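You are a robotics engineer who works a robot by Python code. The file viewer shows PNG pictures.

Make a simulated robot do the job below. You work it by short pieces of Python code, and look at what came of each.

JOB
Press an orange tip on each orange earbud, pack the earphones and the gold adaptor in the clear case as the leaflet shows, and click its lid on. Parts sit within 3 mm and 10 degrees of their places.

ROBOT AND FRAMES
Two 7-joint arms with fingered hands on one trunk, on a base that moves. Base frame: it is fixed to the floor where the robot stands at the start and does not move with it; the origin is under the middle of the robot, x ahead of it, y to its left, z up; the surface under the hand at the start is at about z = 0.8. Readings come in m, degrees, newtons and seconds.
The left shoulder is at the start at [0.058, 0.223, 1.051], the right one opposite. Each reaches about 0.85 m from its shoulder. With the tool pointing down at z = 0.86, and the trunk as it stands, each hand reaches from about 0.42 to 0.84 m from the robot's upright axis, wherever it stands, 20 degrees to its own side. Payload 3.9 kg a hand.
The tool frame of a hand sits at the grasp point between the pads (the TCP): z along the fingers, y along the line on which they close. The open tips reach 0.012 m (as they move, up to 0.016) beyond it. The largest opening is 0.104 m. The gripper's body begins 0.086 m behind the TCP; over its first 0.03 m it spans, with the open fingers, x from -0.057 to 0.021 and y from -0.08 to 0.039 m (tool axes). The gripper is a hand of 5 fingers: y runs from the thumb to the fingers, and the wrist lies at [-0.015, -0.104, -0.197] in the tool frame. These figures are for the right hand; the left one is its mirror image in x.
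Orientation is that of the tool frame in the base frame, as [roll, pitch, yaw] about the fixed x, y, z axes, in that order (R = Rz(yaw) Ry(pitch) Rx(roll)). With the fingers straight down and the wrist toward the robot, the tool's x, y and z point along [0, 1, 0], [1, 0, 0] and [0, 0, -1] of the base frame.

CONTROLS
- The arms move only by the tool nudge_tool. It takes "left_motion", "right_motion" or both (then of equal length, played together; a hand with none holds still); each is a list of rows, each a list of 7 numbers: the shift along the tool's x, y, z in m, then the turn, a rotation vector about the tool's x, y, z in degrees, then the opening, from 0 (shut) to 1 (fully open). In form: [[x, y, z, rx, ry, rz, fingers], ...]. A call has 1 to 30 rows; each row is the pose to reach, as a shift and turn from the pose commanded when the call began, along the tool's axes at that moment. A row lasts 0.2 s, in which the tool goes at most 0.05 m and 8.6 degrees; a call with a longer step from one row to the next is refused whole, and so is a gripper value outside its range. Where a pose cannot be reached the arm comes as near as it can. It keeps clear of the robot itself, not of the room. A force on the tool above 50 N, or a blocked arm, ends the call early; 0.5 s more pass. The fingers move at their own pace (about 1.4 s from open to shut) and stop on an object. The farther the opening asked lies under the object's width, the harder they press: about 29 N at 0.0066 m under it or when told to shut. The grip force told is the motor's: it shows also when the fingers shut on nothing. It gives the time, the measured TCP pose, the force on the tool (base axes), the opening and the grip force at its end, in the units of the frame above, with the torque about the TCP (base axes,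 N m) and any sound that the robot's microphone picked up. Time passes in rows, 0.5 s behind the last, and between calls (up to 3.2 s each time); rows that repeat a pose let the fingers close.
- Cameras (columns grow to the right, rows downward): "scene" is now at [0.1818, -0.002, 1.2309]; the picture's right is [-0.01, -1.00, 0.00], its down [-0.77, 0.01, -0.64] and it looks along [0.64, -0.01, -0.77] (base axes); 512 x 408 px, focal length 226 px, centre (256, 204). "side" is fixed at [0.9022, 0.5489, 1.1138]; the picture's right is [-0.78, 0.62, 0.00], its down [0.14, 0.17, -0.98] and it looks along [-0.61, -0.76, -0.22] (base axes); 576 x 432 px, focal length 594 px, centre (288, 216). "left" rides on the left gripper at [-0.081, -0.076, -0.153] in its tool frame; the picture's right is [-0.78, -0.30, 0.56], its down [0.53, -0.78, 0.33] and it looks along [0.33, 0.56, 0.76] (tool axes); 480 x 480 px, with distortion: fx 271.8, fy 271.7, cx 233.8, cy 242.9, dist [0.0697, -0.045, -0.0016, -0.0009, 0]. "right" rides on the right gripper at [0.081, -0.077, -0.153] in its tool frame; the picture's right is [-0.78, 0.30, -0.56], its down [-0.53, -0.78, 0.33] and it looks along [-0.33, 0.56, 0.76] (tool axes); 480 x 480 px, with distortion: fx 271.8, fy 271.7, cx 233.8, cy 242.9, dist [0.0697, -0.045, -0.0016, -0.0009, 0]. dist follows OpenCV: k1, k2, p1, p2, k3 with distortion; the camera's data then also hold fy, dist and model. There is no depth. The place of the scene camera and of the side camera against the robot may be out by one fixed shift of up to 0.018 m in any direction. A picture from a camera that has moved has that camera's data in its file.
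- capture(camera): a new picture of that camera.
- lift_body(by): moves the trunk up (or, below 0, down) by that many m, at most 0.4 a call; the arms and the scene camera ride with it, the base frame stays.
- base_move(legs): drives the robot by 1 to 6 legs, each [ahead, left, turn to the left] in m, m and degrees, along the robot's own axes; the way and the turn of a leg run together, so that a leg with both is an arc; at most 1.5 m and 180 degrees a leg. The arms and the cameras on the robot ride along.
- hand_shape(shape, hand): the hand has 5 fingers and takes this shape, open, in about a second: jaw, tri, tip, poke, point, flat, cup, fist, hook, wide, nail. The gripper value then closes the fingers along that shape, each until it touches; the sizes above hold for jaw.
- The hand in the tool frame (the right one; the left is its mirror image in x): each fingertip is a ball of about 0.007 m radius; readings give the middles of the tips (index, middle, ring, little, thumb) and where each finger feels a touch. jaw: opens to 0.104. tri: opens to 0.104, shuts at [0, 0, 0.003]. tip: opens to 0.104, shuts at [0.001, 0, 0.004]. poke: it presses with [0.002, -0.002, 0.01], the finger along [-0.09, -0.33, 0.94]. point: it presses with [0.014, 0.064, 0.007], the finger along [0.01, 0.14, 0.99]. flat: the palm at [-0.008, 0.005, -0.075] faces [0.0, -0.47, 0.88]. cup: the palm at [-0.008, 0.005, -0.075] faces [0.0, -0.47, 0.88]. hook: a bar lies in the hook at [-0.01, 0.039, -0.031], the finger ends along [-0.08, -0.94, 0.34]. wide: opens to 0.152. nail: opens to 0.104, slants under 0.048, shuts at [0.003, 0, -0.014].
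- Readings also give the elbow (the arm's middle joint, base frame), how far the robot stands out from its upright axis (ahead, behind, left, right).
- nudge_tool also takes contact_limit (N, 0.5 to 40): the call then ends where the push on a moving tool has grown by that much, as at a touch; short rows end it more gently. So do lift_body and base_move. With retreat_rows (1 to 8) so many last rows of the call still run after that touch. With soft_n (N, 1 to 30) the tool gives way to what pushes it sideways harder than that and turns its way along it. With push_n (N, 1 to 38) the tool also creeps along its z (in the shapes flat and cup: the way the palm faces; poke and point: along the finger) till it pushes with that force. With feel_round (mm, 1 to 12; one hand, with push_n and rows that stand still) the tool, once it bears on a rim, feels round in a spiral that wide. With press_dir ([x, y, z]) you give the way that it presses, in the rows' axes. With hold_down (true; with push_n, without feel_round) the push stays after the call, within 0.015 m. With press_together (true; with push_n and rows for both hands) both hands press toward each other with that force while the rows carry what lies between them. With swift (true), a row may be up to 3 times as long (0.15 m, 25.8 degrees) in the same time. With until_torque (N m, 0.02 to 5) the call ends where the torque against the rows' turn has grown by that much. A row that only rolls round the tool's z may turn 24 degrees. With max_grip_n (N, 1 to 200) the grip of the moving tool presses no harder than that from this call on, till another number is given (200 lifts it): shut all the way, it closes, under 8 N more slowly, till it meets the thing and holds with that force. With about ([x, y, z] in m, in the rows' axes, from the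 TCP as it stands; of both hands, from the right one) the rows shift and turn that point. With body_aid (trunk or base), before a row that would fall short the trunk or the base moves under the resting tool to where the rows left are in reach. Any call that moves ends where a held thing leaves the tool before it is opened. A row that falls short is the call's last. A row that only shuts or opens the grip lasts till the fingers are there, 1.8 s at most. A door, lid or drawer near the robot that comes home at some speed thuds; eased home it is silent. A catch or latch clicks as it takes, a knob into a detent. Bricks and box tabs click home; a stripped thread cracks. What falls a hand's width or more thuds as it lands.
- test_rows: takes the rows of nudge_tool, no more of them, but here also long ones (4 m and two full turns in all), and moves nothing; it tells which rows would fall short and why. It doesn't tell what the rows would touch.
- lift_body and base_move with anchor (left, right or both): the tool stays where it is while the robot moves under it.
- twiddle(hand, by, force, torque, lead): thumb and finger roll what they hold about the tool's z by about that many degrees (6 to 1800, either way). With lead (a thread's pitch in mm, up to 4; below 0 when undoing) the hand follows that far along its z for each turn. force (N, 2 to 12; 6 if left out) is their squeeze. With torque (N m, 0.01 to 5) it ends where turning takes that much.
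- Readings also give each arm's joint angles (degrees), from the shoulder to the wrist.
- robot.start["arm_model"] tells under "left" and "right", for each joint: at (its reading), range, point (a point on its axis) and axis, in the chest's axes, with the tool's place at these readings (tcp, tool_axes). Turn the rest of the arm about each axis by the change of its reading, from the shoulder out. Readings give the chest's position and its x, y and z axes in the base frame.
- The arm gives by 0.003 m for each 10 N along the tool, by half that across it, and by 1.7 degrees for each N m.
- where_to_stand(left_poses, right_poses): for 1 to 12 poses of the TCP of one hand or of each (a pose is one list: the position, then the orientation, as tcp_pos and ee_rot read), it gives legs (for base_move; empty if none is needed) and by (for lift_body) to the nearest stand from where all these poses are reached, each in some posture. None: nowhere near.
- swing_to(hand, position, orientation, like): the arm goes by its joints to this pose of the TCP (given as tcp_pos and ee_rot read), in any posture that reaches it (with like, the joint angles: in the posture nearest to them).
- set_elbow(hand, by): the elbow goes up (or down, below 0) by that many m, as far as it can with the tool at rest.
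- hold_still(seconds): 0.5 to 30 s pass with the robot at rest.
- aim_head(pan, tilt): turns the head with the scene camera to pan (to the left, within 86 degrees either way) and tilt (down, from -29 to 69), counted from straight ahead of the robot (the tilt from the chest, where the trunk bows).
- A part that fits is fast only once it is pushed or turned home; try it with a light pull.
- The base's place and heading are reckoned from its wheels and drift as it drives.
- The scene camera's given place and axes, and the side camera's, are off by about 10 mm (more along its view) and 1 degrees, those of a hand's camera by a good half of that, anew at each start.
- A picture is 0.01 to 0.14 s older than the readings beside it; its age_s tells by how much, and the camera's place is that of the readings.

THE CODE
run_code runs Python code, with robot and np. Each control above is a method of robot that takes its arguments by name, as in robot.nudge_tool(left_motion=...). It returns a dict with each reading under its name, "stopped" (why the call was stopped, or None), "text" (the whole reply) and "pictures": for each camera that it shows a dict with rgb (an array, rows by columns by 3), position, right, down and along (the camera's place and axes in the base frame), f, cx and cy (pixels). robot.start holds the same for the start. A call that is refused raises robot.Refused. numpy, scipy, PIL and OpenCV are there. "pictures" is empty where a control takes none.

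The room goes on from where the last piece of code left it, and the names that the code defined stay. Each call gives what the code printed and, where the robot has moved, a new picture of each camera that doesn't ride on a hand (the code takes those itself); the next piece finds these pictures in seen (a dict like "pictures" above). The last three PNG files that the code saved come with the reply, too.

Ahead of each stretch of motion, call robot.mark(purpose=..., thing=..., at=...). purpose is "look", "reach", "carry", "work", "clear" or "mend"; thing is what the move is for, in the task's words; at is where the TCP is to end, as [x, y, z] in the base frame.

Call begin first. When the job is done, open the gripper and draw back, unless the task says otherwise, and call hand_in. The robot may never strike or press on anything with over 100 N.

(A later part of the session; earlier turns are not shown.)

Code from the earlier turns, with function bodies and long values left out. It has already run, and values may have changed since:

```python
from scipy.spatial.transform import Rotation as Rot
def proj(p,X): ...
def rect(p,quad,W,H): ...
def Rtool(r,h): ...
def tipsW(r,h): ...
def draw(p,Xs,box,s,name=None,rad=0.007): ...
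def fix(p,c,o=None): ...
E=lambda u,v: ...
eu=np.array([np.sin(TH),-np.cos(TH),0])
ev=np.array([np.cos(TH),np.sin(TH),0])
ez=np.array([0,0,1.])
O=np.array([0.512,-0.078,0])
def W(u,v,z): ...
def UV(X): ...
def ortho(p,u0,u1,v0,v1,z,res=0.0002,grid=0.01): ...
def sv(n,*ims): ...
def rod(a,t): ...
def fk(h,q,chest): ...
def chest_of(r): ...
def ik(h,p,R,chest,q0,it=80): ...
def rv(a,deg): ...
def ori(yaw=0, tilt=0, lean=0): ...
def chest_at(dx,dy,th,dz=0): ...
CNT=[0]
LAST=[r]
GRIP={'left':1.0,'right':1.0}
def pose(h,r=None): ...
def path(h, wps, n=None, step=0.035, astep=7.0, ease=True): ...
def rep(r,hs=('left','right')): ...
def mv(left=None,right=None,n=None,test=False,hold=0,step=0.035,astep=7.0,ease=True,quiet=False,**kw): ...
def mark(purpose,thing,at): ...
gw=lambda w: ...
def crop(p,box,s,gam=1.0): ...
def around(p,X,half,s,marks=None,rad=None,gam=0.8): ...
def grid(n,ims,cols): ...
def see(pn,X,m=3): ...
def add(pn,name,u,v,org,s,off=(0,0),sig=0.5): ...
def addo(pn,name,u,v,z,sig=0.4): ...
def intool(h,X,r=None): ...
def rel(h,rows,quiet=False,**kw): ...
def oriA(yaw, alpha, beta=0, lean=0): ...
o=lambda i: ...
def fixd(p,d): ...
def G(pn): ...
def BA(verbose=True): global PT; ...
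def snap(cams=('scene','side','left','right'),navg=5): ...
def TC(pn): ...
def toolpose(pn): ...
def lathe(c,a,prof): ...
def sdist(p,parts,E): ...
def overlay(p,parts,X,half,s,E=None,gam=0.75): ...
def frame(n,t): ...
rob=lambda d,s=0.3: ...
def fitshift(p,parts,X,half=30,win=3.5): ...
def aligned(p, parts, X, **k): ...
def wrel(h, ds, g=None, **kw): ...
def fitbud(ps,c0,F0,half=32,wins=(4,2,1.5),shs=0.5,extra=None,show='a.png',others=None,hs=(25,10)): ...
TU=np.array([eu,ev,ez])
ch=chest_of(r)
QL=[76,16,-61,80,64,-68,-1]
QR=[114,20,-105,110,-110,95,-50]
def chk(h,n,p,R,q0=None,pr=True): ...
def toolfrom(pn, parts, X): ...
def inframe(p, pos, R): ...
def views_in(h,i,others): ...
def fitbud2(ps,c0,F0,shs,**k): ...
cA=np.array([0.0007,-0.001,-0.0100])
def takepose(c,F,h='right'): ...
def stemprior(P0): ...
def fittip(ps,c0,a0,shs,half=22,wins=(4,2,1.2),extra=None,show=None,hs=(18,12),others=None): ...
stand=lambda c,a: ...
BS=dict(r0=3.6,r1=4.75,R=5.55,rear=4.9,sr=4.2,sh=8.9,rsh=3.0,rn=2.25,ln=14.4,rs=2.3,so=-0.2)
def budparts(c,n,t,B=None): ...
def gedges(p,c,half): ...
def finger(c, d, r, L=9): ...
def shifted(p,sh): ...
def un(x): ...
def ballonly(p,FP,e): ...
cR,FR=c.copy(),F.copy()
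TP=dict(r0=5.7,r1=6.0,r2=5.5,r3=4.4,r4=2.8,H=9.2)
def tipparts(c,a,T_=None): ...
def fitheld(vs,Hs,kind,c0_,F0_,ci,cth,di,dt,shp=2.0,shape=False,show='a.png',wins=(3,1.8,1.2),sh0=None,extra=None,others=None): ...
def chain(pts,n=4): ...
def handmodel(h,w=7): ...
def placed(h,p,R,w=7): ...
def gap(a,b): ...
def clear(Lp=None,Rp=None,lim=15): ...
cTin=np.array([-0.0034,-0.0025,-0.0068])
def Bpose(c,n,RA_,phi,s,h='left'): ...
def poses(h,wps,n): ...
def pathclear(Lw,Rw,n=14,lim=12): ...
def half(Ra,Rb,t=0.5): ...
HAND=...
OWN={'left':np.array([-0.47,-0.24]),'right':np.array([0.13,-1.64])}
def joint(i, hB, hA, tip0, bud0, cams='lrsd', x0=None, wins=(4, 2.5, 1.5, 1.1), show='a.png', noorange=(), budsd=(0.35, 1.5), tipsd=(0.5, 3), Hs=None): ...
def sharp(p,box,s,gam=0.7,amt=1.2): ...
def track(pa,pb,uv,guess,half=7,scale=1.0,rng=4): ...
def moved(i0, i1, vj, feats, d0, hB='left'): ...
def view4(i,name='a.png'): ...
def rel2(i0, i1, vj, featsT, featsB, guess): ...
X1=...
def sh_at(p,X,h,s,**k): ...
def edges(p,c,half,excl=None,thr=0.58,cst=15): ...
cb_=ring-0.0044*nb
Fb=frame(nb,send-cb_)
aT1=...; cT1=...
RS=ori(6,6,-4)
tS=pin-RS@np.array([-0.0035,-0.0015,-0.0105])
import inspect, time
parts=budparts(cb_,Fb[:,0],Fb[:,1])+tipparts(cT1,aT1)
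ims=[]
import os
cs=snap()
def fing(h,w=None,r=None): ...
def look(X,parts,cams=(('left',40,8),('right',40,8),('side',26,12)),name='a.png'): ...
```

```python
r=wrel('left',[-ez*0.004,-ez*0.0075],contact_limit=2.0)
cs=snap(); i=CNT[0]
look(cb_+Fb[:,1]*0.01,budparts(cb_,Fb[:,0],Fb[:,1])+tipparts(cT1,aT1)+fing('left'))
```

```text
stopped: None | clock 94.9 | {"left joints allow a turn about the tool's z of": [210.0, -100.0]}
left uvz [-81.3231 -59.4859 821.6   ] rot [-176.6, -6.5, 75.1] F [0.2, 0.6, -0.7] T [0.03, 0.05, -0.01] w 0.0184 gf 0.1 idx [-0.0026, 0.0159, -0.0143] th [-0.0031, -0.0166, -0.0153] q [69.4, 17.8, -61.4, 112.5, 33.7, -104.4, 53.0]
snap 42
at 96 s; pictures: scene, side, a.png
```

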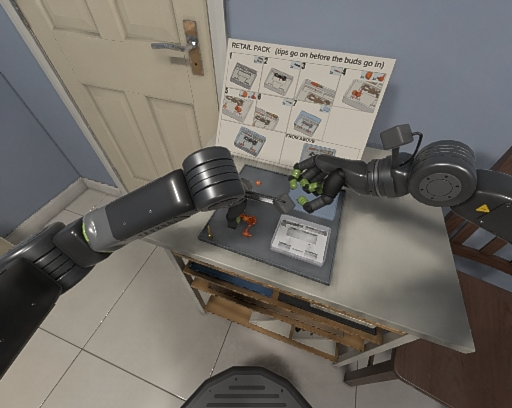

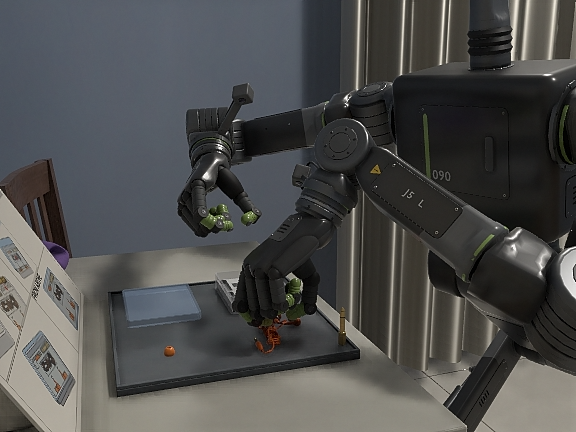

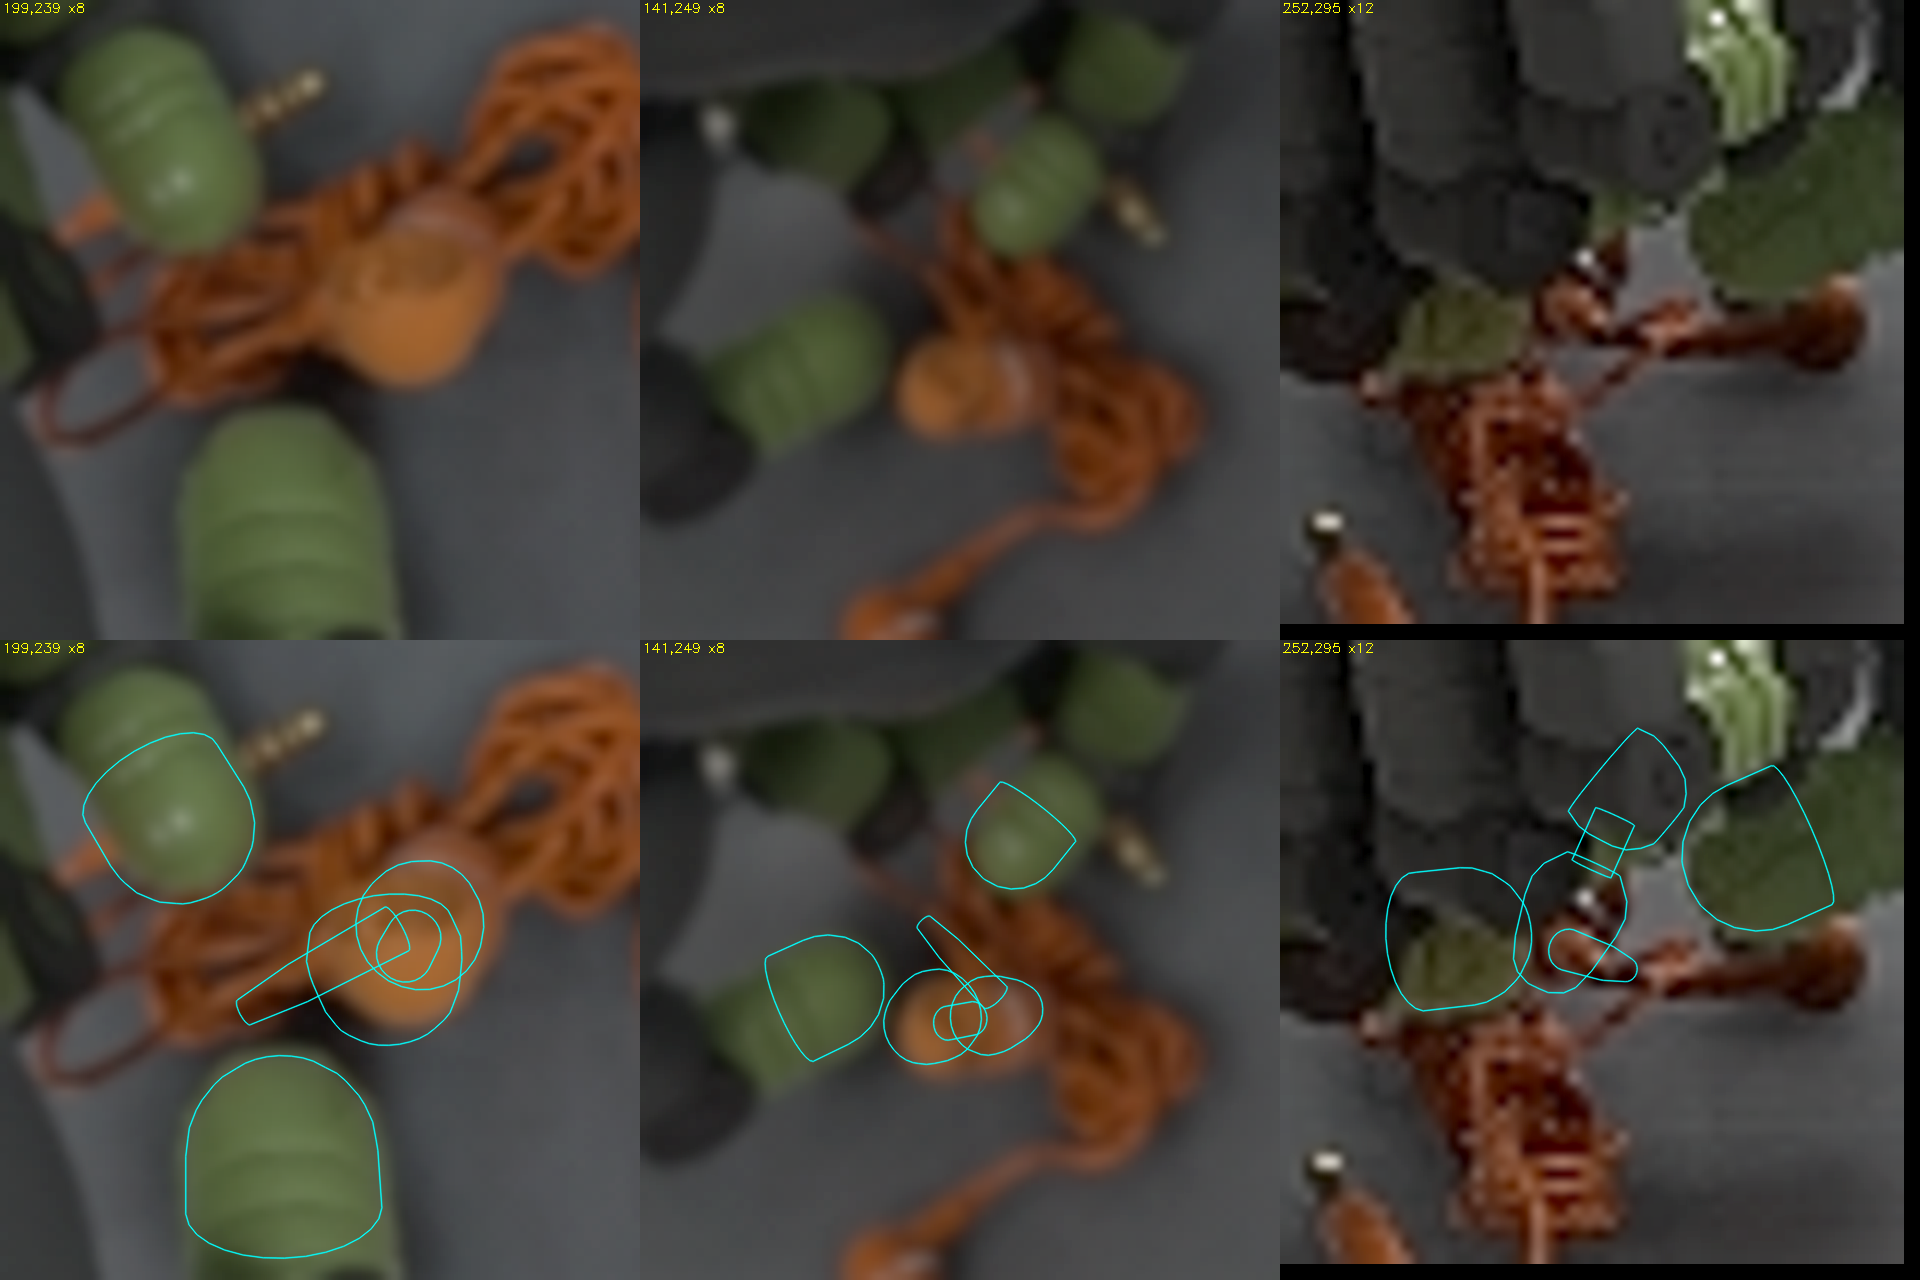

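```python
R=pose('left')[1]; d=R.T@(-ez*0.001)
r=rel('left',[[*d,0,0,0,GRIP['left']],[*d,0,0,0,0],[*d,0,0,0,0]],max_grip_n=6)
print(r['text'][:900])
cs=snap(); i=CNT[0]
look(cb_+Fb[:,1]*0.01,budparts(cb_,Fb[:,0],Fb[:,1])+tipparts(cT1,aT1)+fing('left'))
```

```text
stopped: None | clock 98.2 | {'left_mean force': [0.46, -0.11, -0.09], 'left_touch': [[-0.0051, -0.0006, -0.0079], None, None, None, [-0.0049, -0.0043, -0.0078]], 'right_mean force': [0.08, -0.02, -0.11], "left joints allow a turn about the tool's z of": [210.0, -100.0]}
left uvz [-81.6081 -57.8831 820.2   ] rot [-176.6, -6.5, 75.0] F [0.1, -0.1, 0.4] T [-0.01, -0.01, 0.0] w 0.0 gf 5.5 idx [-0.0047, 0.0037, -0.0129] th [-0.0021, -0.0087, -0.0153] q [69.3, 17.8, -61.4, 112.3, 33.6, -104.2, 52.9]
clock: 98.2
left_tcp_pos: [0.4867, 0.0188, 0.8202]
left_ee_rot: [-176.6, -6.5, 75.0]
left_wrist_force: [0.1, -0.1, 0.4]
left_mean force: [0.46, -0.11, -0.09]
left_wrist_torque: [-0.01, -0.01, 0.0]
left_grip_width: 0.0
left_grasp_force: 5.5
left_shape: nail
left_fingertips: [[-0.0047, 0.0037, -0.0129], [0.0094, -0.0039, -0.0498], [0.0255, -0.0076, -0.0579], [0.0353, -0.0078, -0.0645], [-0.0021, -0.0087, -0.0153]]
left_touch: [[-0.0051, -0.0006, -0.0079], -, -, -, [-0.0049, -0.0043, -0.0078]]
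left_joint angles: [69.3, 17.8, -61.4, 112.3, 33.6, -104.2, 52.9]
left_elbow: [0.3384, 0.3041, 0.8992]
right_tcp_pos: [0.463, -0.092, 0.9156]
right_ee_rot: [179.7, -47.8, 104.3]
right_wrist_force: [0.3, 0.2, -0.2]
right_mean force: [0.08, -0.02, -0.11]
right_wrist_torque: [-0.03, -0.01, -0.01]
right_grip_width: 0.024
right_grasp_force: 0.1
right_shape: nail
right_fingertips: [[0.0024, 0.0191, -0.0143]
snap 43
at 98 s; pictures: scene, side, a.png
```

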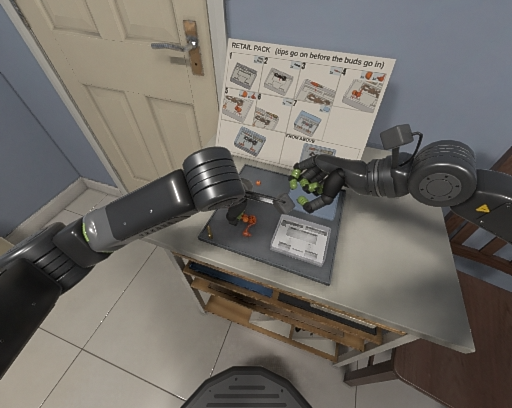

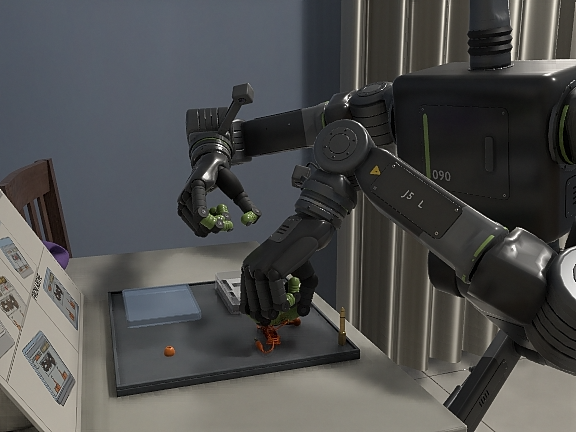

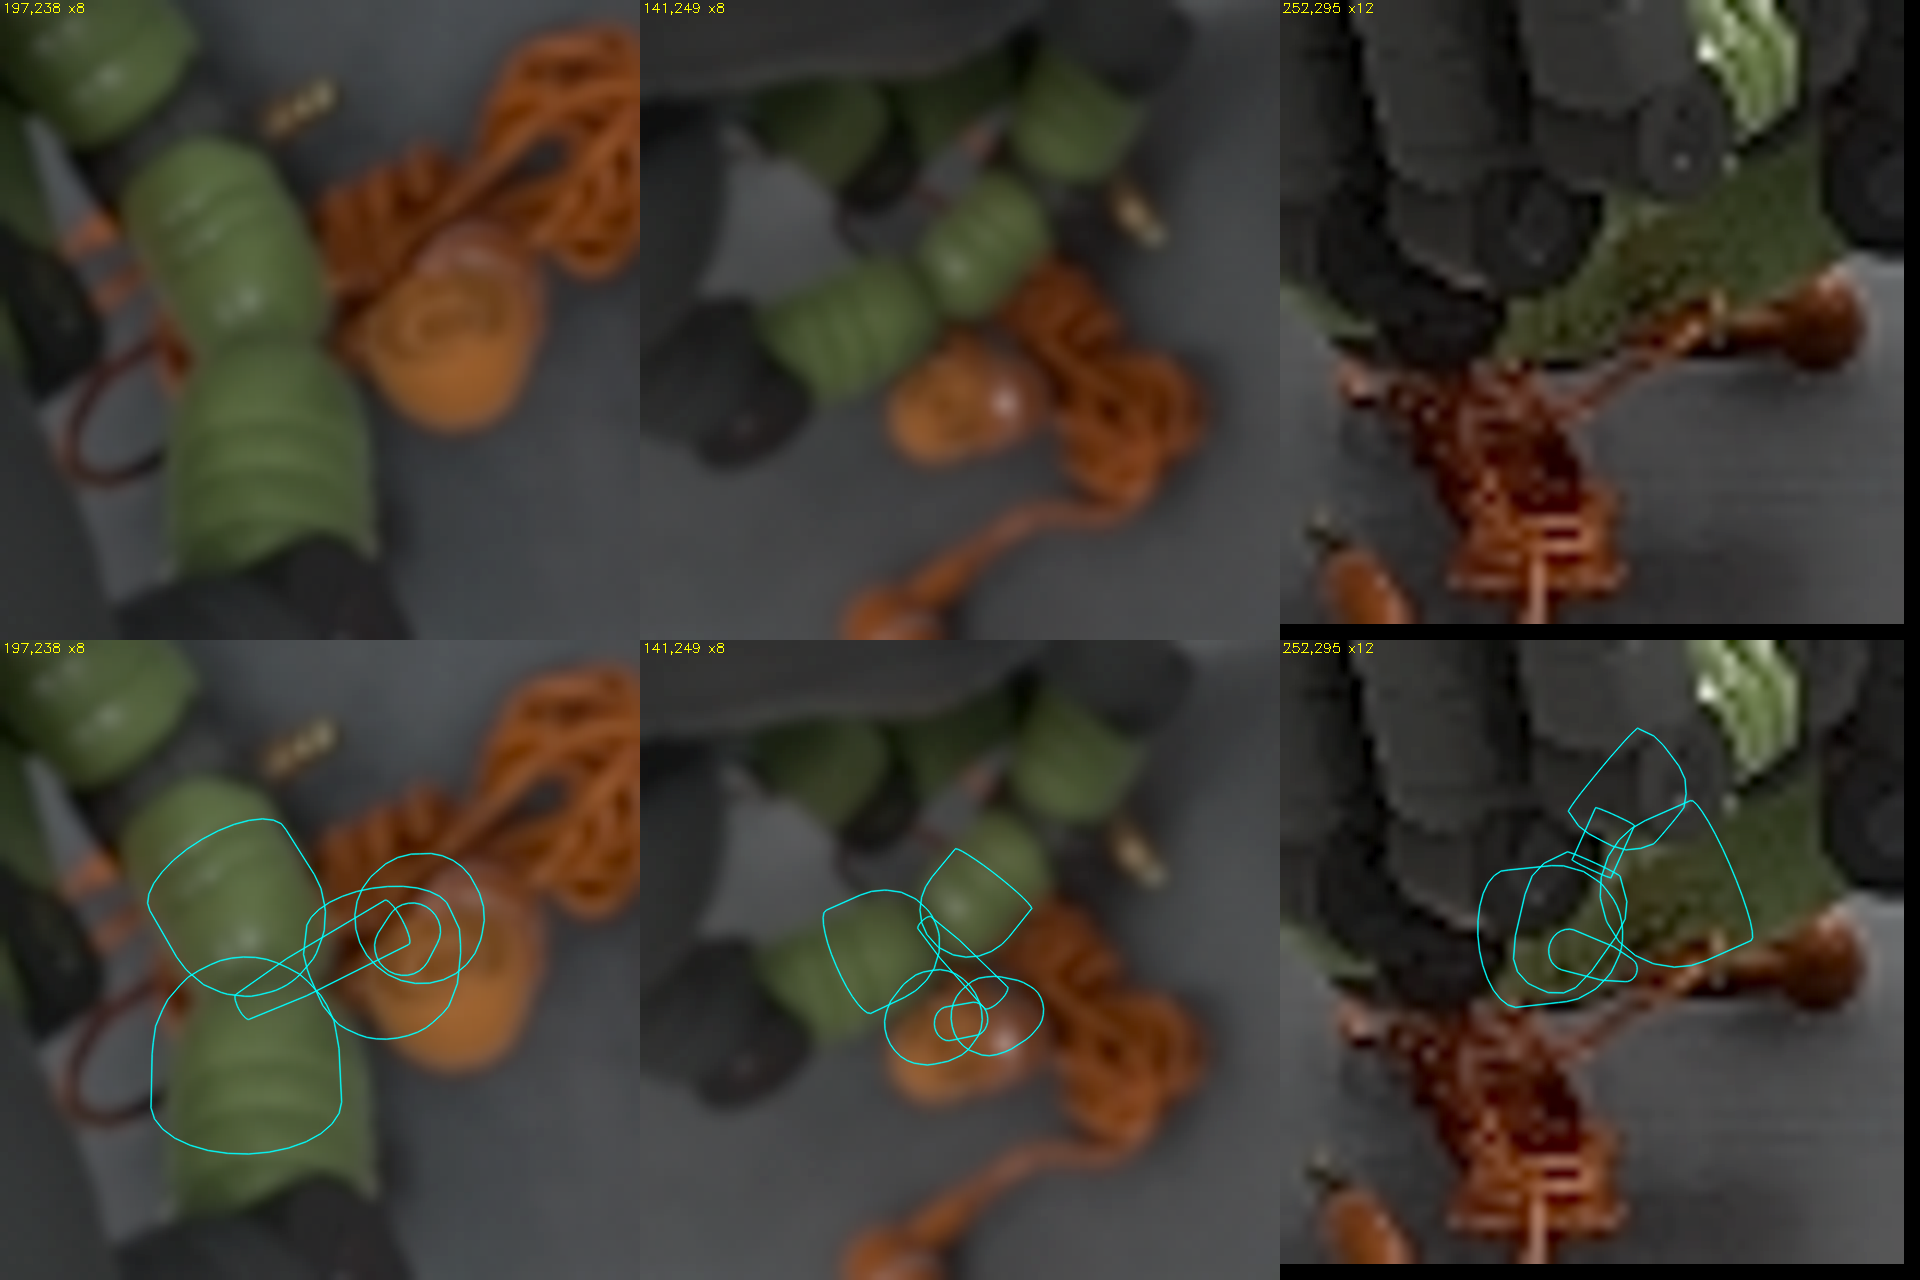

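```python
print(QL,QR,cA,cR,cTin)
pL,RL=pose('left')
print('bud in L (old)',intool('left',cb_),np.round(RL.T@Fb,2).T,'tip',intool('left',X1),RL.T@aT1)
for k in ('left','right'):
    print(k,proj(cs[k],X1),proj(cs[k],cb_))
print('tip in bud frame',Fb.T@(cT1-cb_)*1000,Fb.T@aT1)
```

```text
[76, 16, -61, 80, 64, -68, -1] [114, 20, -105, 110, -110, 95, -50] [ 0.0007 -0.001  -0.01  ] [ 0.0016 -0.0015 -0.0076] [-0.0034 -0.0025 -0.0068]
bud in L (old) [-18.1483  -1.4842  -7.0263] [[-0.11 -0.59 -0.8 ]
 [ 0.99 -0.01 -0.13]
 [ 0.07 -0.81  0.59]] tip [-19.9795 -11.1965 -20.1547] [ 0.4892 -0.5482  0.6784]
left [[246.3232 276.845 ]] [[249.8706 270.7812]]
right [[177.7952 296.6942]] [[186.6358 295.0269]]
tip in bud frame [17.9865 -0.3458 -3.1986] [-0.2725  0.4033  0.8736]
at 98 s; pictures: none, as the robot has not moved
```

```python
cL=np.array([-0.0195,-0.0035,-0.0075]); FL=RL.T@Fb
tipB=(Fb.T@(cT1-cb_),Fb.T@aT1)
q0L=LAST[0]['left_joint angles']; q0R=LAST[0]['right_joint angles']
cS2=W(-.068,-.058,.860)
for tl in (-35,-45,-55):
  for yw in (0,-20):
    R2=ori(yw,tl); p2=cS2-R2@cL; F2=R2@FL
    pr,Rr=takepose(cS2,F2)
    print(tl,yw,'n',np.round(UV(F2[:,0]+O),2),'s',np.round(UV(F2[:,1]+O),2),clear((p2,R2),(pr,Rr),20))
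    chk('left','L',p2,R2,q0L); chk('right','R',pr,Rr,q0R)
def tiptake(c,F,ang,flip=1):
    n=F[:,0]; a=F@tipB[1]; ct=c+F@tipB[0]+a*0.004
    y=np.cross(a,n); y/=np.linalg.norm(y); m=np.cross(n,y); m*=np.sign(m@a)
    d=n*np.cos(np.radians(ang))+m*np.sin(np.radians(ang)); z=-d; y=y*flip
    R=np.array([np.cross(y,z),y,z]).T
    return ct-R@(cTin+[0,0,-0.004]),R
print()
for ywR,tlR in ((-90,45),(-90,30),(-70,45),(-60,30)):
  RA_=ori(ywR,tlR); pA=cS2-RA_@cR; F=np.array([RA_[:,0],RA_[:,2],np.cross(RA_[:,0],RA_[:,2])]).T
  chk('right','R %d %d'%(ywR,tlR),pA,RA_,q0R)
  for ang in (75,90,105):
    for fl in (1,-1):
      p,R=tiptake(cS2,F,ang,fl)
      if R[2,1]>0.3: continue
      print(ywR,tlR,ang,fl,'z',np.round(UV(R[:,2]+O),2),'y',np.round(UV(R[:,1]+O),2),clear((p,R),(pA,RA_),8)); chk('left','L',p,R,q0L)
```

```text
-35 0 n [-0.37 -0.59  0.72] s [-0.89 -0.01 -0.46] [('Lindex-Rindex', 8), ('Lindex-Rthumb', 19), ('Lthumb-Rindex', 12), ('Lthumb-Rthumb', 10)]
   L l [ 60  36 -50 112  63 -64  51] e0.000 m31 wrist [0.44 0.17 1.  ] elb [0.28 0.4  0.88]
   R r [  19   18  -27  122 -151   34 -138] e0.000 m12 wrist [ 0.34 -0.16  0.88] elb [ 0.13 -0.32  0.75]
-35 -20 n [-0.54 -0.59  0.6 ] s [-0.84  0.33 -0.43] [('Rpalm-tray', -6), ('Lindex-Rindex', 8), ('Lindex-Rthumb', 19), ('Lthumb-Rindex', 12), ('Lthumb-Rthumb', 10)]
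   L l [ 57  35 -46 106  77 -57  20] e0.000 m38 wrist [0.46 0.19 0.98] elb [0.27 0.4  0.87]
   R r [   2   -8  -18  125 -164   29 -167] e0.000 m0 wrist [ 0.3  -0.11  0.86] elb [ 0.03 -0.17  0.73]
-45 0 n [-0.49 -0.59  0.64] s [-0.79 -0.01 -0.61] [('Lindex-Rindex', 8), ('Lindex-Rthumb', 19), ('Lthumb-Rindex', 12), ('Lthumb-Rthumb', 10)]
   L l [ 52  35 -43 110  69 -60  46] e0.000 m34 wrist [0.44 0.19 0.97] elb [0.26 0.4  0.86]
   R r [  26   22  -31  125 -157   46 -131] e0.000 m7 wrist [ 0.35 -0.15  0.92] elb [ 0.16 -0.33  0.76]
-45 -20 n [-0.63 -0.59  0.5 ] s [-0.75  0.33 -0.57] [('Lindex-Rindex', 8), ('Lindex-Rthumb', 19), ('Lthumb-Rindex', 12), ('Lthumb-Rthumb', 10)]
   L l [ 50  33 -40 103  84 -54  14] e0.000 m40 wrist [0.47 0.21 0.95] elb [0.25 0.39 0.85]
   R r [   4  -14  -17  128 -164   42 -172] e0.016 m0 wrist [ 0.3  -0.11  0.89] elb [ 0.04 -0.14  0.74]
-55 0 n [-0.59 -0.59  0.55] s [-0.68 -0.01 -0.74] [('Lthumb-adaptor', 17), ('Lcurl-tray', 11), ('Lindex-Rindex', 8), ('Lindex-Rthumb', 19), ('Lthumb-Rindex', 12), ('Lthumb-Rthumb', 10)]
   L l [ 45  33 -37 107  76 -56  40] e0.000 m36 wrist [0.45 0.21 0.94] elb [0.24 0.39 0.83]
   R r [  42   31  -46  126 -159   55 -115] e0.000 m4 wrist [ 0.35 -0.14  0.95] elb [ 0.22 -0.38  0.82]
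-55 -20 n [-0.71 -0.59  0.38] s [-0.64  0.33 -0.69] [('Lthumb-adaptor', 20), ('Lindex-Rindex', 8), ('Lindex-Rthumb', 19), ('Lthumb-Rindex', 12), ('Lthumb-Rthumb', 10)]
   L l [ 43  29 -33 100  91 -53   8] e0.000 m44 wrist [0.47 0.22 0.91] elb [0.23 0.38 0.82]
   R r [  12   -4  -24  131 -164   56 -159] e0.060 m0 wrist [ 0.3  -0.11  0.93] elb [ 0.09 -0.19  0.73]

   R -90 45 r [105  24 -94 103 -87  79   9] e0.000 m35 wrist [ 0.44 -0.05  1.07] elb [ 0.36 -0.34  1.08]
-90 45 75 1 z [ 0.91 -0.26 -0.33] y [-0.35  0.   -0.94] [('Lindex-tray', 5), ('Lthumb-Rthumb', -1)]
   L l [ 89  23 -78  73 112 -90 107] e0.000 m24 wrist [0.58 0.12 1.02] elb [0.36 0.33 1.  ]
-90 45 90 1 z [ 0.94  0.   -0.35] y [-0.35  0.   -0.94] [('Lindex-tray', 5), ('Lthumb-Rthumb', -6), ('Lcurl-Rthumb', 8)]
   L l [ 82  30 -70  88 101 -82 124] e0.000 m33 wrist [0.53 0.14 1.02] elb [0.34 0.37 0.97]
-90 45 105 1 z [ 0.91  0.26 -0.33] y [-0.35  0.   -0.94] [('Lindex-tray', 4), ('Lcurl-adaptor', 7), ('Lthumb-Rthumb', -11), ('Lcurl-Rthumb', 6)]
   L l [ 70  31 -56 101  84 -81 142] e0.000 m30 wrist [0.48 0.15 1.02] elb [0.32 0.38 0.92]
   R -90 30 r [ 113   13 -103   92  -76   87    7] e0.000 m27 wrist [0.46 0.01 1.08] elb [ 0.37 -0.28  1.12]
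-90 30 75 1 z [ 0.96 -0.26 -0.09] y [-0.09  0.   -1.  ] [('Lindex-tray', -3), ('Lcurl-tray', 4), ('Lthumb-Rthumb', -1)]
   L l [ 79  23 -67  70 115 -91  99] e0.000 m23 wrist [0.59 0.15 0.98] elb [0.35 0.34 0.95]
-90 30 90 1 z [ 1.    0.   -0.09] y [-0.09  0.   -1.  ] [('Lindex-tray', -3), ('Lcurl-tray', 4), ('Lthumb-Rthumb', -6), ('Lcurl-Rthumb', 8)]
   L l [ 71  29 -58  85 106 -81 116] e0.000 m33 wrist [0.54 0.17 0.98] elb [0.32 0.37 0.92]
-90 30 105 1 z [ 0.96  0.26 -0.09] y [-0.09  0.   -1.  ] [('Lindex-tray', -3), ('Lcurl-adaptor', 5), ('Lcurl-tray', 3), ('Lpalm-adaptor', 7), ('Lthumb-Rthumb', -11), ('Lcurl-Rthumb', 6)]
   L l [ 60  31 -47  98  91 -76 134] e0.000 m38 wrist [0.49 0.18 0.98] elb [0.29 0.38 0.88]
   R -70 45 r [ 106   25  -96  110 -100   79    2] e0.000 m34 wrist [ 0.41 -0.04  1.06] elb [ 0.36 -0.34  1.09]
-70 45 75 1 z [ 0.93  0.06 -0.36] y [-0.36  0.14 -0.92] [('Lthumb-Rthumb', -1)]
   L l [ 77  32 -64  95  93 -79 124] e0.000 m35 wrist [0.51 0.15 1.02] elb [0.33 0.38 0.95]
-70 45 90 1 z [ 0.9   0.31 -0.31] y [-0.36  0.14 -0.92] [('Lthumb-Rthumb', -6), ('Lcurl-Rthumb', 8)]
   L l [ 62  30 -47 107  74 -82 138] e0.000 m33 wrist [0.46 0.16 1.01] elb [0.3  0.38 0.88]
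-70 45 105 1 z [ 0.81  0.54 -0.23] y [-0.36  0.14 -0.92] [('Lindex-tray', 7), ('Lcurl-adaptor', -7), ('Lcurl-tray', 5), ('Lpalm-adaptor', -10), ('Lthumb-Rthumb', -11), ('Lcurl-Rthumb', 6)]
   L l [ 44  17 -29 116  50 -92 144] e0.000 m23 wrist [0.41 0.15 1.  ] elb [0.25 0.31 0.8 ]
   R -60 30 r [ 115   15 -105  104  -94   85   -6] e0.000 m30 wrist [0.41 0.01 1.06] elb [ 0.37 -0.29  1.13]
-60 30 75 1 z [ 0.97  0.21 -0.09] y [-0.14  0.21 -0.97] [('Lindex-tray', 2), ('Lcurl-tray', 2), ('Lthumb-Rthumb', -1)]
   L l [ 56  31 -43 101  86 -75 124] e0.000 m40 wrist [0.48 0.19 0.98] elb [0.28 0.38 0.86]
-60 30 90 1 z [ 0.89  0.45 -0.03] y [-0.14  0.21 -0.97] [('Lindex-tray', 1), ('Lcurl-adaptor', -2), ('Lcurl-tray', 0), ('Lpalm-adaptor', -3), ('Lpalm-tray', 6), ('Lthumb-Rthumb', -6), ('Lcurl-Rthumb', 8)]
   L l [ 41  23 -27 111  66 -79 135] e0.000 m32 wrist [0.44 0.19 0.96] elb [0.23 0.34 0.8 ]
-60 30 105 1 z [0.75 0.66 0.04] y [-0.14  0.21 -0.97] [('Lindex-tray', 0), ('Lcurl-adaptor', -2), ('Lcurl-tray', -2), ('Lpalm-adaptor', -16), ('Lpalm-tray', 0), ('Lthumb-Rthumb', -11), ('Lcurl-Rthumb', 6)]
   L l [ 29   7 -16 120  45 -85 139] e0.000 m24 wrist [0.39 0.17 0.95] elb [0.18 0.26 0.75]
at 98 s; pictures: none, as the robot has not moved
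```

```python
def takeA(c,F,al,h='right',ca=None):
    n,s,w=F.T; z=s*np.cos(np.radians(al))+w*np.sin(np.radians(al)); x=n if h=='right' else -n
    R=np.array([x,np.cross(z,x),z]).T; ca=(cA if ca is None else ca)*([1,1,1] if h=='right' else [-1,1,1])
    return c-R@ca,R
def hh(Lp,Rp,wl=7,wr=7):
    A=placed('left',*Lp,wl); B=placed('right',*Rp,wr)
    return sorted([(round(gap(u,v),1),'L'+a+'-R'+b) for a,u in A.items() for b,v in B.items()])[:3]
c0=np.zeros(3); F0=np.eye(3)
for al in (-30,-15,0,15,30,45):
    A=takeA(c0,F0,al,ca=cR)
    Rl=FL.T; print('alpha',al,'S2',hh((-Rl@cL,Rl),takeA(c0,F0,al),0,14))
    for ang in (60,75,90,105):
        print('   ',ang,[hh(tiptake(c0,F0,ang,fl),A,12,7)[:2] for fl in (1,-1)])
```

```text
alpha -30 S2 [(np.float64(4.5), 'Lthumb-Rthumb'), (np.float64(13.6), 'Lindex-Rindex'), (np.float64(14.7), 'Lindex-Rthumb')]
    60 [[(np.float64(-5.7), 'Lcurl-Rthumb'), (np.float64(3.2), 'Lthumb-Rthumb')], [(np.float64(5.7), 'Lindex-Rthumb'), (np.float64(8.6), 'Lindex-Rindex')]]
    75 [[(np.float64(-6.6), 'Lcurl-Rthumb'), (np.float64(0.8), 'Lthumb-Rthumb')], [(np.float64(4.2), 'Lindex-Rthumb'), (np.float64(8.3), 'Lindex-Rindex')]]
    90 [[(np.float64(-11.3), 'Lthumb-Rthumb'), (np.float64(-2.6), 'Lcurl-Rthumb')], [(np.float64(-6.7), 'Lindex-Rthumb'), (np.float64(7.8), 'Lindex-Rindex')]]
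    105 [[(np.float64(-21.7), 'Lthumb-Rthumb'), (np.float64(-2.1), 'Lcurl-Rthumb')], [(np.float64(-16.6), 'Lindex-Rthumb'), (np.float64(7.0), 'Lcurl-Rthumb')]]
alpha -15 S2 [(np.float64(7.9), 'Lthumb-Rthumb'), (np.float64(10.9), 'Lindex-Rindex'), (np.float64(13.9), 'Lthumb-Rindex')]
    60 [[(np.float64(2.0), 'Lcurl-Rthumb'), (np.float64(2.1), 'Lthumb-Rthumb')], [(np.float64(4.2), 'Lindex-Rthumb'), (np.float64(10.4), 'Lindex-Rindex')]]
    75 [[(np.float64(0.2), 'Lthumb-Rthumb'), (np.float64(0.8), 'Lcurl-Rthumb')], [(np.float64(3.4), 'Lindex-Rthumb'), (np.float64(10.1), 'Lindex-Rindex')]]
    90 [[(np.float64(-7.8), 'Lthumb-Rthumb'), (np.float64(2.9), 'Lcurl-Rthumb')], [(np.float64(-3.9), 'Lindex-Rthumb'), (np.float64(9.7), 'Lindex-Rindex')]]
    105 [[(np.float64(-15.7), 'Lthumb-Rthumb'), (np.float64(2.4), 'Lcurl-Rthumb')], [(np.float64(-11.8), 'Lindex-Rthumb'), (np.float64(5.9), 'Lcurl-Rthumb')]]
alpha 0 S2 [(np.float64(7.8), 'Lindex-Rindex'), (np.float64(11.1), 'Lthumb-Rthumb'), (np.float64(11.8), 'Lthumb-Rindex')]
    60 [[(np.float64(1.4), 'Lthumb-Rthumb'), (np.float64(10.1), 'Lcurl-Rthumb')], [(np.float64(3.3), 'Lindex-Rthumb'), (np.float64(12.1), 'Lindex-Rindex')]]
    75 [[(np.float64(-0.9), 'Lthumb-Rthumb'), (np.float64(8.3), 'Lcurl-Rthumb')], [(np.float64(1.9), 'Lindex-Rthumb'), (np.float64(11.9), 'Lindex-Rindex')]]
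    90 [[(np.float64(-6.5), 'Lthumb-Rthumb'), (np.float64(7.8), 'Lcurl-Rthumb')], [(np.float64(-3.1), 'Lindex-Rthumb'), (np.float64(11.5), 'Lindex-Rindex')]]
    105 [[(np.float64(-12.3), 'Lthumb-Rthumb'), (np.float64(6.3), 'Lcurl-Rthumb')], [(np.float64(-8.1), 'Lindex-Rthumb'), (np.float64(6.1), 'Lcurl-Rthumb')]]
alpha 15 S2 [(np.float64(3.1), 'Lindex-Rindex'), (np.float64(9.3), 'Lthumb-Rindex'), (np.float64(12.6), 'Lindex-Rcurl')]
    60 [[(np.float64(-0.5), 'Lthumb-Rthumb'), (np.float64(12.6), 'Lindex-Rindex')], [(np.float64(2.9), 'Lindex-Rthumb'), (np.float64(12.5), 'Lthumb-Rindex')]]
    75 [[(np.float64(-2.1), 'Lthumb-Rthumb'), (np.float64(12.2), 'Lindex-Rindex')], [(np.float64(2.2), 'Lindex-Rthumb'), (np.float64(12.3), 'Lthumb-Rindex')]]
    90 [[(np.float64(-5.8), 'Lthumb-Rthumb'), (np.float64(11.5), 'Lthumb-Rindex')], [(np.float64(-1.2), 'Lindex-Rthumb'), (np.float64(11.8), 'Lthumb-Rindex')]]
    105 [[(np.float64(-9.5), 'Lthumb-Rthumb'), (np.float64(9.1), 'Lcurl-Rthumb')], [(np.float64(-5.1), 'Lindex-Rthumb'), (np.float64(8.4), 'Lcurl-Rthumb')]]
alpha 30 S2 [(np.float64(-5.5), 'Lindex-Rindex'), (np.float64(1.0), 'Lindex-Rcurl'), (np.float64(6.4), 'Lthumb-Rindex')]
    60 [[(np.float64(-1.4), 'Lthumb-Rthumb'), (np.float64(10.7), 'Lindex-Rindex')], [(np.float64(2.9), 'Lindex-Rthumb'), (np.float64(10.8), 'Lthumb-Rindex')]]
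    75 [[(np.float64(-3.1), 'Lthumb-Rthumb'), (np.float64(10.3), 'Lindex-Rindex')], [(np.float64(2.1), 'Lindex-Rthumb'), (np.float64(10.5), 'Lthumb-Rindex')]]
    90 [[(np.float64(-4.7), 'Lthumb-Rthumb'), (np.float64(9.7), 'Lindex-Rindex')], [(np.float64(0.5), 'Lindex-Rthumb'), (np.float64(10.0), 'Lthumb-Rindex')]]
    105 [[(np.float64(-7.7), 'Lthumb-Rthumb'), (np.float64(9.1), 'Lindex-Rindex')], [(np.float64(-2.0), 'Lindex-Rthumb'), (np.float64(9.2), 'Lthumb-Rindex')]]
alpha 45 S2 [(np.float64(-12.5), 'Lindex-Rindex'), (np.float64(-10.6), 'Lindex-Rcurl'), (np.float64(-2.6), 'Lcurl-Rindex')]
    60 [[(np.float64(-0.5), 'Lthumb-Rthumb'), (np.float64(8.7), 'Lindex-Rindex')], [(np.float64(3.1), 'Lindex-Rthumb'), (np.float64(9.0), 'Lthumb-Rindex')]]
    75 [[(np.float64(-2.2), 'Lthumb-Rthumb'), (np.float64(8.2), 'Lindex-Rindex')], [(np.float64(2.4), 'Lindex-Rthumb'), (np.float64(8.7), 'Lthumb-Rindex')]]
    90 [[(np.float64(-3.9), 'Lthumb-Rthumb'), (np.float64(7.6), 'Lindex-Rindex')], [(np.float64(1.4), 'Lindex-Rthumb'), (np.float64(8.0), 'Lthumb-Rindex')]]
    105 [[(np.float64(-5.6), 'Lthumb-Rthumb'), (np.float64(6.9), 'Lindex-Rindex')], [(np.float64(-0.2), 'Lindex-Rthumb'), (np.float64(7.2), 'Lthumb-Rindex')]]
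at 98 s; pictures: none, as the robot has not moved
```

```python
Rcur=pose('right')[1]; ang=lambda A,B: np.degrees(Rot.from_matrix(A.T@B).magnitude())
R3=ori(-70,45)
for tl in (-45,-52):
 for yw in (0,20,35):
  for ro in (0,18,36):
    Rb=rv(ez,yw)@ori(0,tl); sx=Rb@FL[:,1]; R2=rv(sx,ro)@Rb
    if abs(UV(R2@FL[:,0]+O)@UV(rv(ez,yw)@ev+O))>0.62: R2=rv(sx,-ro)@Rb
    p2=cS2-R2@cL; F2=R2@FL; pr,Rr=takepose(cS2,F2)
    a=ik('left',p2,R2,ch,q0L); b=ik('right',pr,Rr,ch,q0R)
    print(tl,yw,ro,'n',np.round(UV(F2[:,0]+O),2),'s',np.round(UV(F2[:,1]+O),2),'m %d %d'%(a[3],b[3]),'turn L %d R %d R->3 %d'%(ang(RL,R2),ang(Rcur,Rr),ang(Rr,R3)),[x for x in clear((p2,R2),(pr,Rr),18) if 'tray' in x[0] or 'adap' in x[0] or 'cam' in x[0]])
```

```text
-45 0 0 n [-0.49 -0.59  0.64] s [-0.79 -0.01 -0.61] m 34 7 turn L 51 R 29 R->3 106 []
-45 0 18 n [-0.58 -0.31  0.76] s [-0.79 -0.01 -0.61] m 44 0 turn L 54 R 26 R->3 88 [('Lcurl-tray', 13)]
-45 0 36 n [-0.61 -0.    0.79] s [-0.79 -0.01 -0.61] m 32 0 turn L 61 R 34 R->3 70 [('Lcurl-tray', 2)]
-45 20 0 n [-0.25 -0.72  0.64] s [-0.74 -0.28 -0.61] m 21 29 turn L 53 R 28 R->3 120 []
-45 20 18 n [-0.43 -0.49  0.76] s [-0.74 -0.28 -0.61] m 33 24 turn L 54 R 14 R->3 102 [('Lcurl-tray', 13)]
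-45 20 36 n [-0.57 -0.21  0.79] s [-0.74 -0.28 -0.61] m 41 21 turn L 60 R 14 R->3 85 [('Lcurl-tray', 2)]
-45 35 0 n [-0.06 -0.76  0.64] s [-0.64 -0.46 -0.61] m 15 0 turn L 59 R 36 R->3 131 [('Lcurl-adaptor', 13)]
-45 35 18 n [-0.29 -0.59  0.76] s [-0.64 -0.46 -0.61] m 24 26 turn L 59 R 18 R->3 114 [('Lcurl-tray', 13)]
-45 35 36 n [-0.5  -0.35  0.79] s [-0.64 -0.46 -0.61] m 38 30 turn L 63 R 4 R->3 96 [('Lcurl-tray', 2)]
-52 0 0 n [-0.56 -0.59  0.58] s [-0.71 -0.01 -0.7 ] m 36 4 turn L 58 R 27 R->3 106 [('Lcurl-tray', 14)]
-52 0 18 n [-0.66 -0.31  0.68] s [-0.71 -0.01 -0.7 ] m 45 0 turn L 60 R 25 R->3 88 [('Lcurl-tray', 5)]
-52 0 36 n [-0.7  -0.    0.71] s [-0.71 -0.01 -0.7 ] m 32 5 turn L 67 R 34 R->3 70 [('Lcurl-tray', -5), ('Lpalm-tray', 18)]
-52 20 0 n [-0.32 -0.75  0.58] s [-0.67 -0.25 -0.7 ] m 22 28 turn L 60 R 27 R->3 120 [('Lthumb-adaptor', 15), ('Lcurl-tray', 14)]
-52 20 18 n [-0.52 -0.52  0.68] s [-0.67 -0.25 -0.7 ] m 34 23 turn L 60 R 12 R->3 103 [('Lcurl-tray', 5)]
-52 20 36 n [-0.66 -0.24  0.71] s [-0.67 -0.25 -0.7 ] m 43 21 turn L 66 R 14 R->3 85 [('Lcurl-tray', -5), ('Lpalm-tray', 18)]
-52 35 0 n [-0.12 -0.81  0.58] s [-0.58 -0.42 -0.7 ] m 15 0 turn L 65 R 36 R->3 132 [('Lcurl-adaptor', 13), ('Lcurl-tray', 14)]
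-52 35 18 n [-0.36 -0.64  0.68] s [-0.58 -0.42 -0.7 ] m 24 33 turn L 64 R 18 R->3 115 [('Lcurl-tray', 5)]
-52 35 36 n [-0.57 -0.41  0.71] s [-0.58 -0.42 -0.7 ] m 38 29 turn L 68 R 2 R->3 97 [('Lcurl-tray', -5), ('Lpalm-tray', 18)]
at 98 s; pictures: none, as the robot has not moved
```

```python
cS2=W(-.070,-.056,.862)
Rb=rv(ez,22)@ori(0,-43); sx=Rb@FL[:,1]; R2=rv(sx,16)@Rb
if abs((R2@FL[:,0])@(rv(ez,22)@ev))>0.62: R2=rv(sx,-16)@Rb
p2=cS2-R2@cL; F2=R2@FL; pr,Rr=takepose(cS2,F2)
cnow=pL+RL@cL; Rm=half(RL,R2,0.15)
Lw=[(cnow+ez*0.018-Rm@cL,Rm,0),(p2,R2,0)]
Rw=[(pr-Rr[:,2]*0.028,Rr,gw(0.021))]
print(UV(Rw[0][0])*1000); pathclear(Lw,Rw,lim=20)
t=mv(Lw,Rw,test=True,step=0.02)
mark('mend','left earbud',p2)
r=mv(Lw,Rw,step=0.02)
cs=snap(); i=CNT[0]
pL,RL=pose('left'); c=pL+RL@cL; F=RL@FL
def both(c,F): return budparts(c,F[:,0],F[:,1])+tipparts(c+F@tipB[0],F@tipB[1])
look(c+F[:,0]*0.005,both(c,F)+fing('left')+fing('right'))
```

```text
[-56.7831 -49.1642 872.2017]
clearance {'Lcurl-tray': (19, 13)}
10 every row is in reach
left fingertips at the last pose, as now bent (base frame): [[0.492, 0.022, 0.853], [0.493, 0.058, 0.872], [0.492, 0.075, 0.868], [0.492, 0.087, 0.865], [0.48, 0.026, 0.856]]
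right fingertips at the last pose, as now bent (base frame): [[0.504, -0.012, 0.888], [0.488, -0.051, 0.893], [0.491, -0.068, 0.884], [0.495, -0.079, 0.878], [0.468, -0.022, 0.878]]
stopped: None | clock 100.9 | {'left_touch': [[-0.0053, -0.0008, -0.0075], None, None, None, [-0.0054, -0.0037, -0.0079]], "left joints allow a turn about the tool's z of": [200.0, -130.0], "right joints allow a turn about the tool's z of": [330.0, -10.0]}
left uvz [-78.3047 -58.9867 842.1   ] rot [-162.6, 43.4, 94.0] F [-0.1, -0.2, 0.0] T [0.02, 0.02, -0.01] w 0.0 gf 6.5 idx [-0.0047, 0.0037, -0.0129] th [-0.0028, -0.0096, -0.0147] q [46.8, 25.1, -31.5, 113.3, 56.1, -80.4, 62.3]
right uvz [-57.3115 -48.0608 871.2   ] rot [155.2, -50.2, 123.8] F [-0.1, -0.2, -1.2] T [-0.01, -0.04, 0.01] w 0.0228 gf 0.1 idx [0.0037, 0.0173, -0.0145] th [0.0031, -0.019, -0.0156] q [60.2, 48.4, -62.6, 118.1, -126.1, 26.2, -113.7]
snap 44
at 101 s; pictures: scene, side, a.png
```

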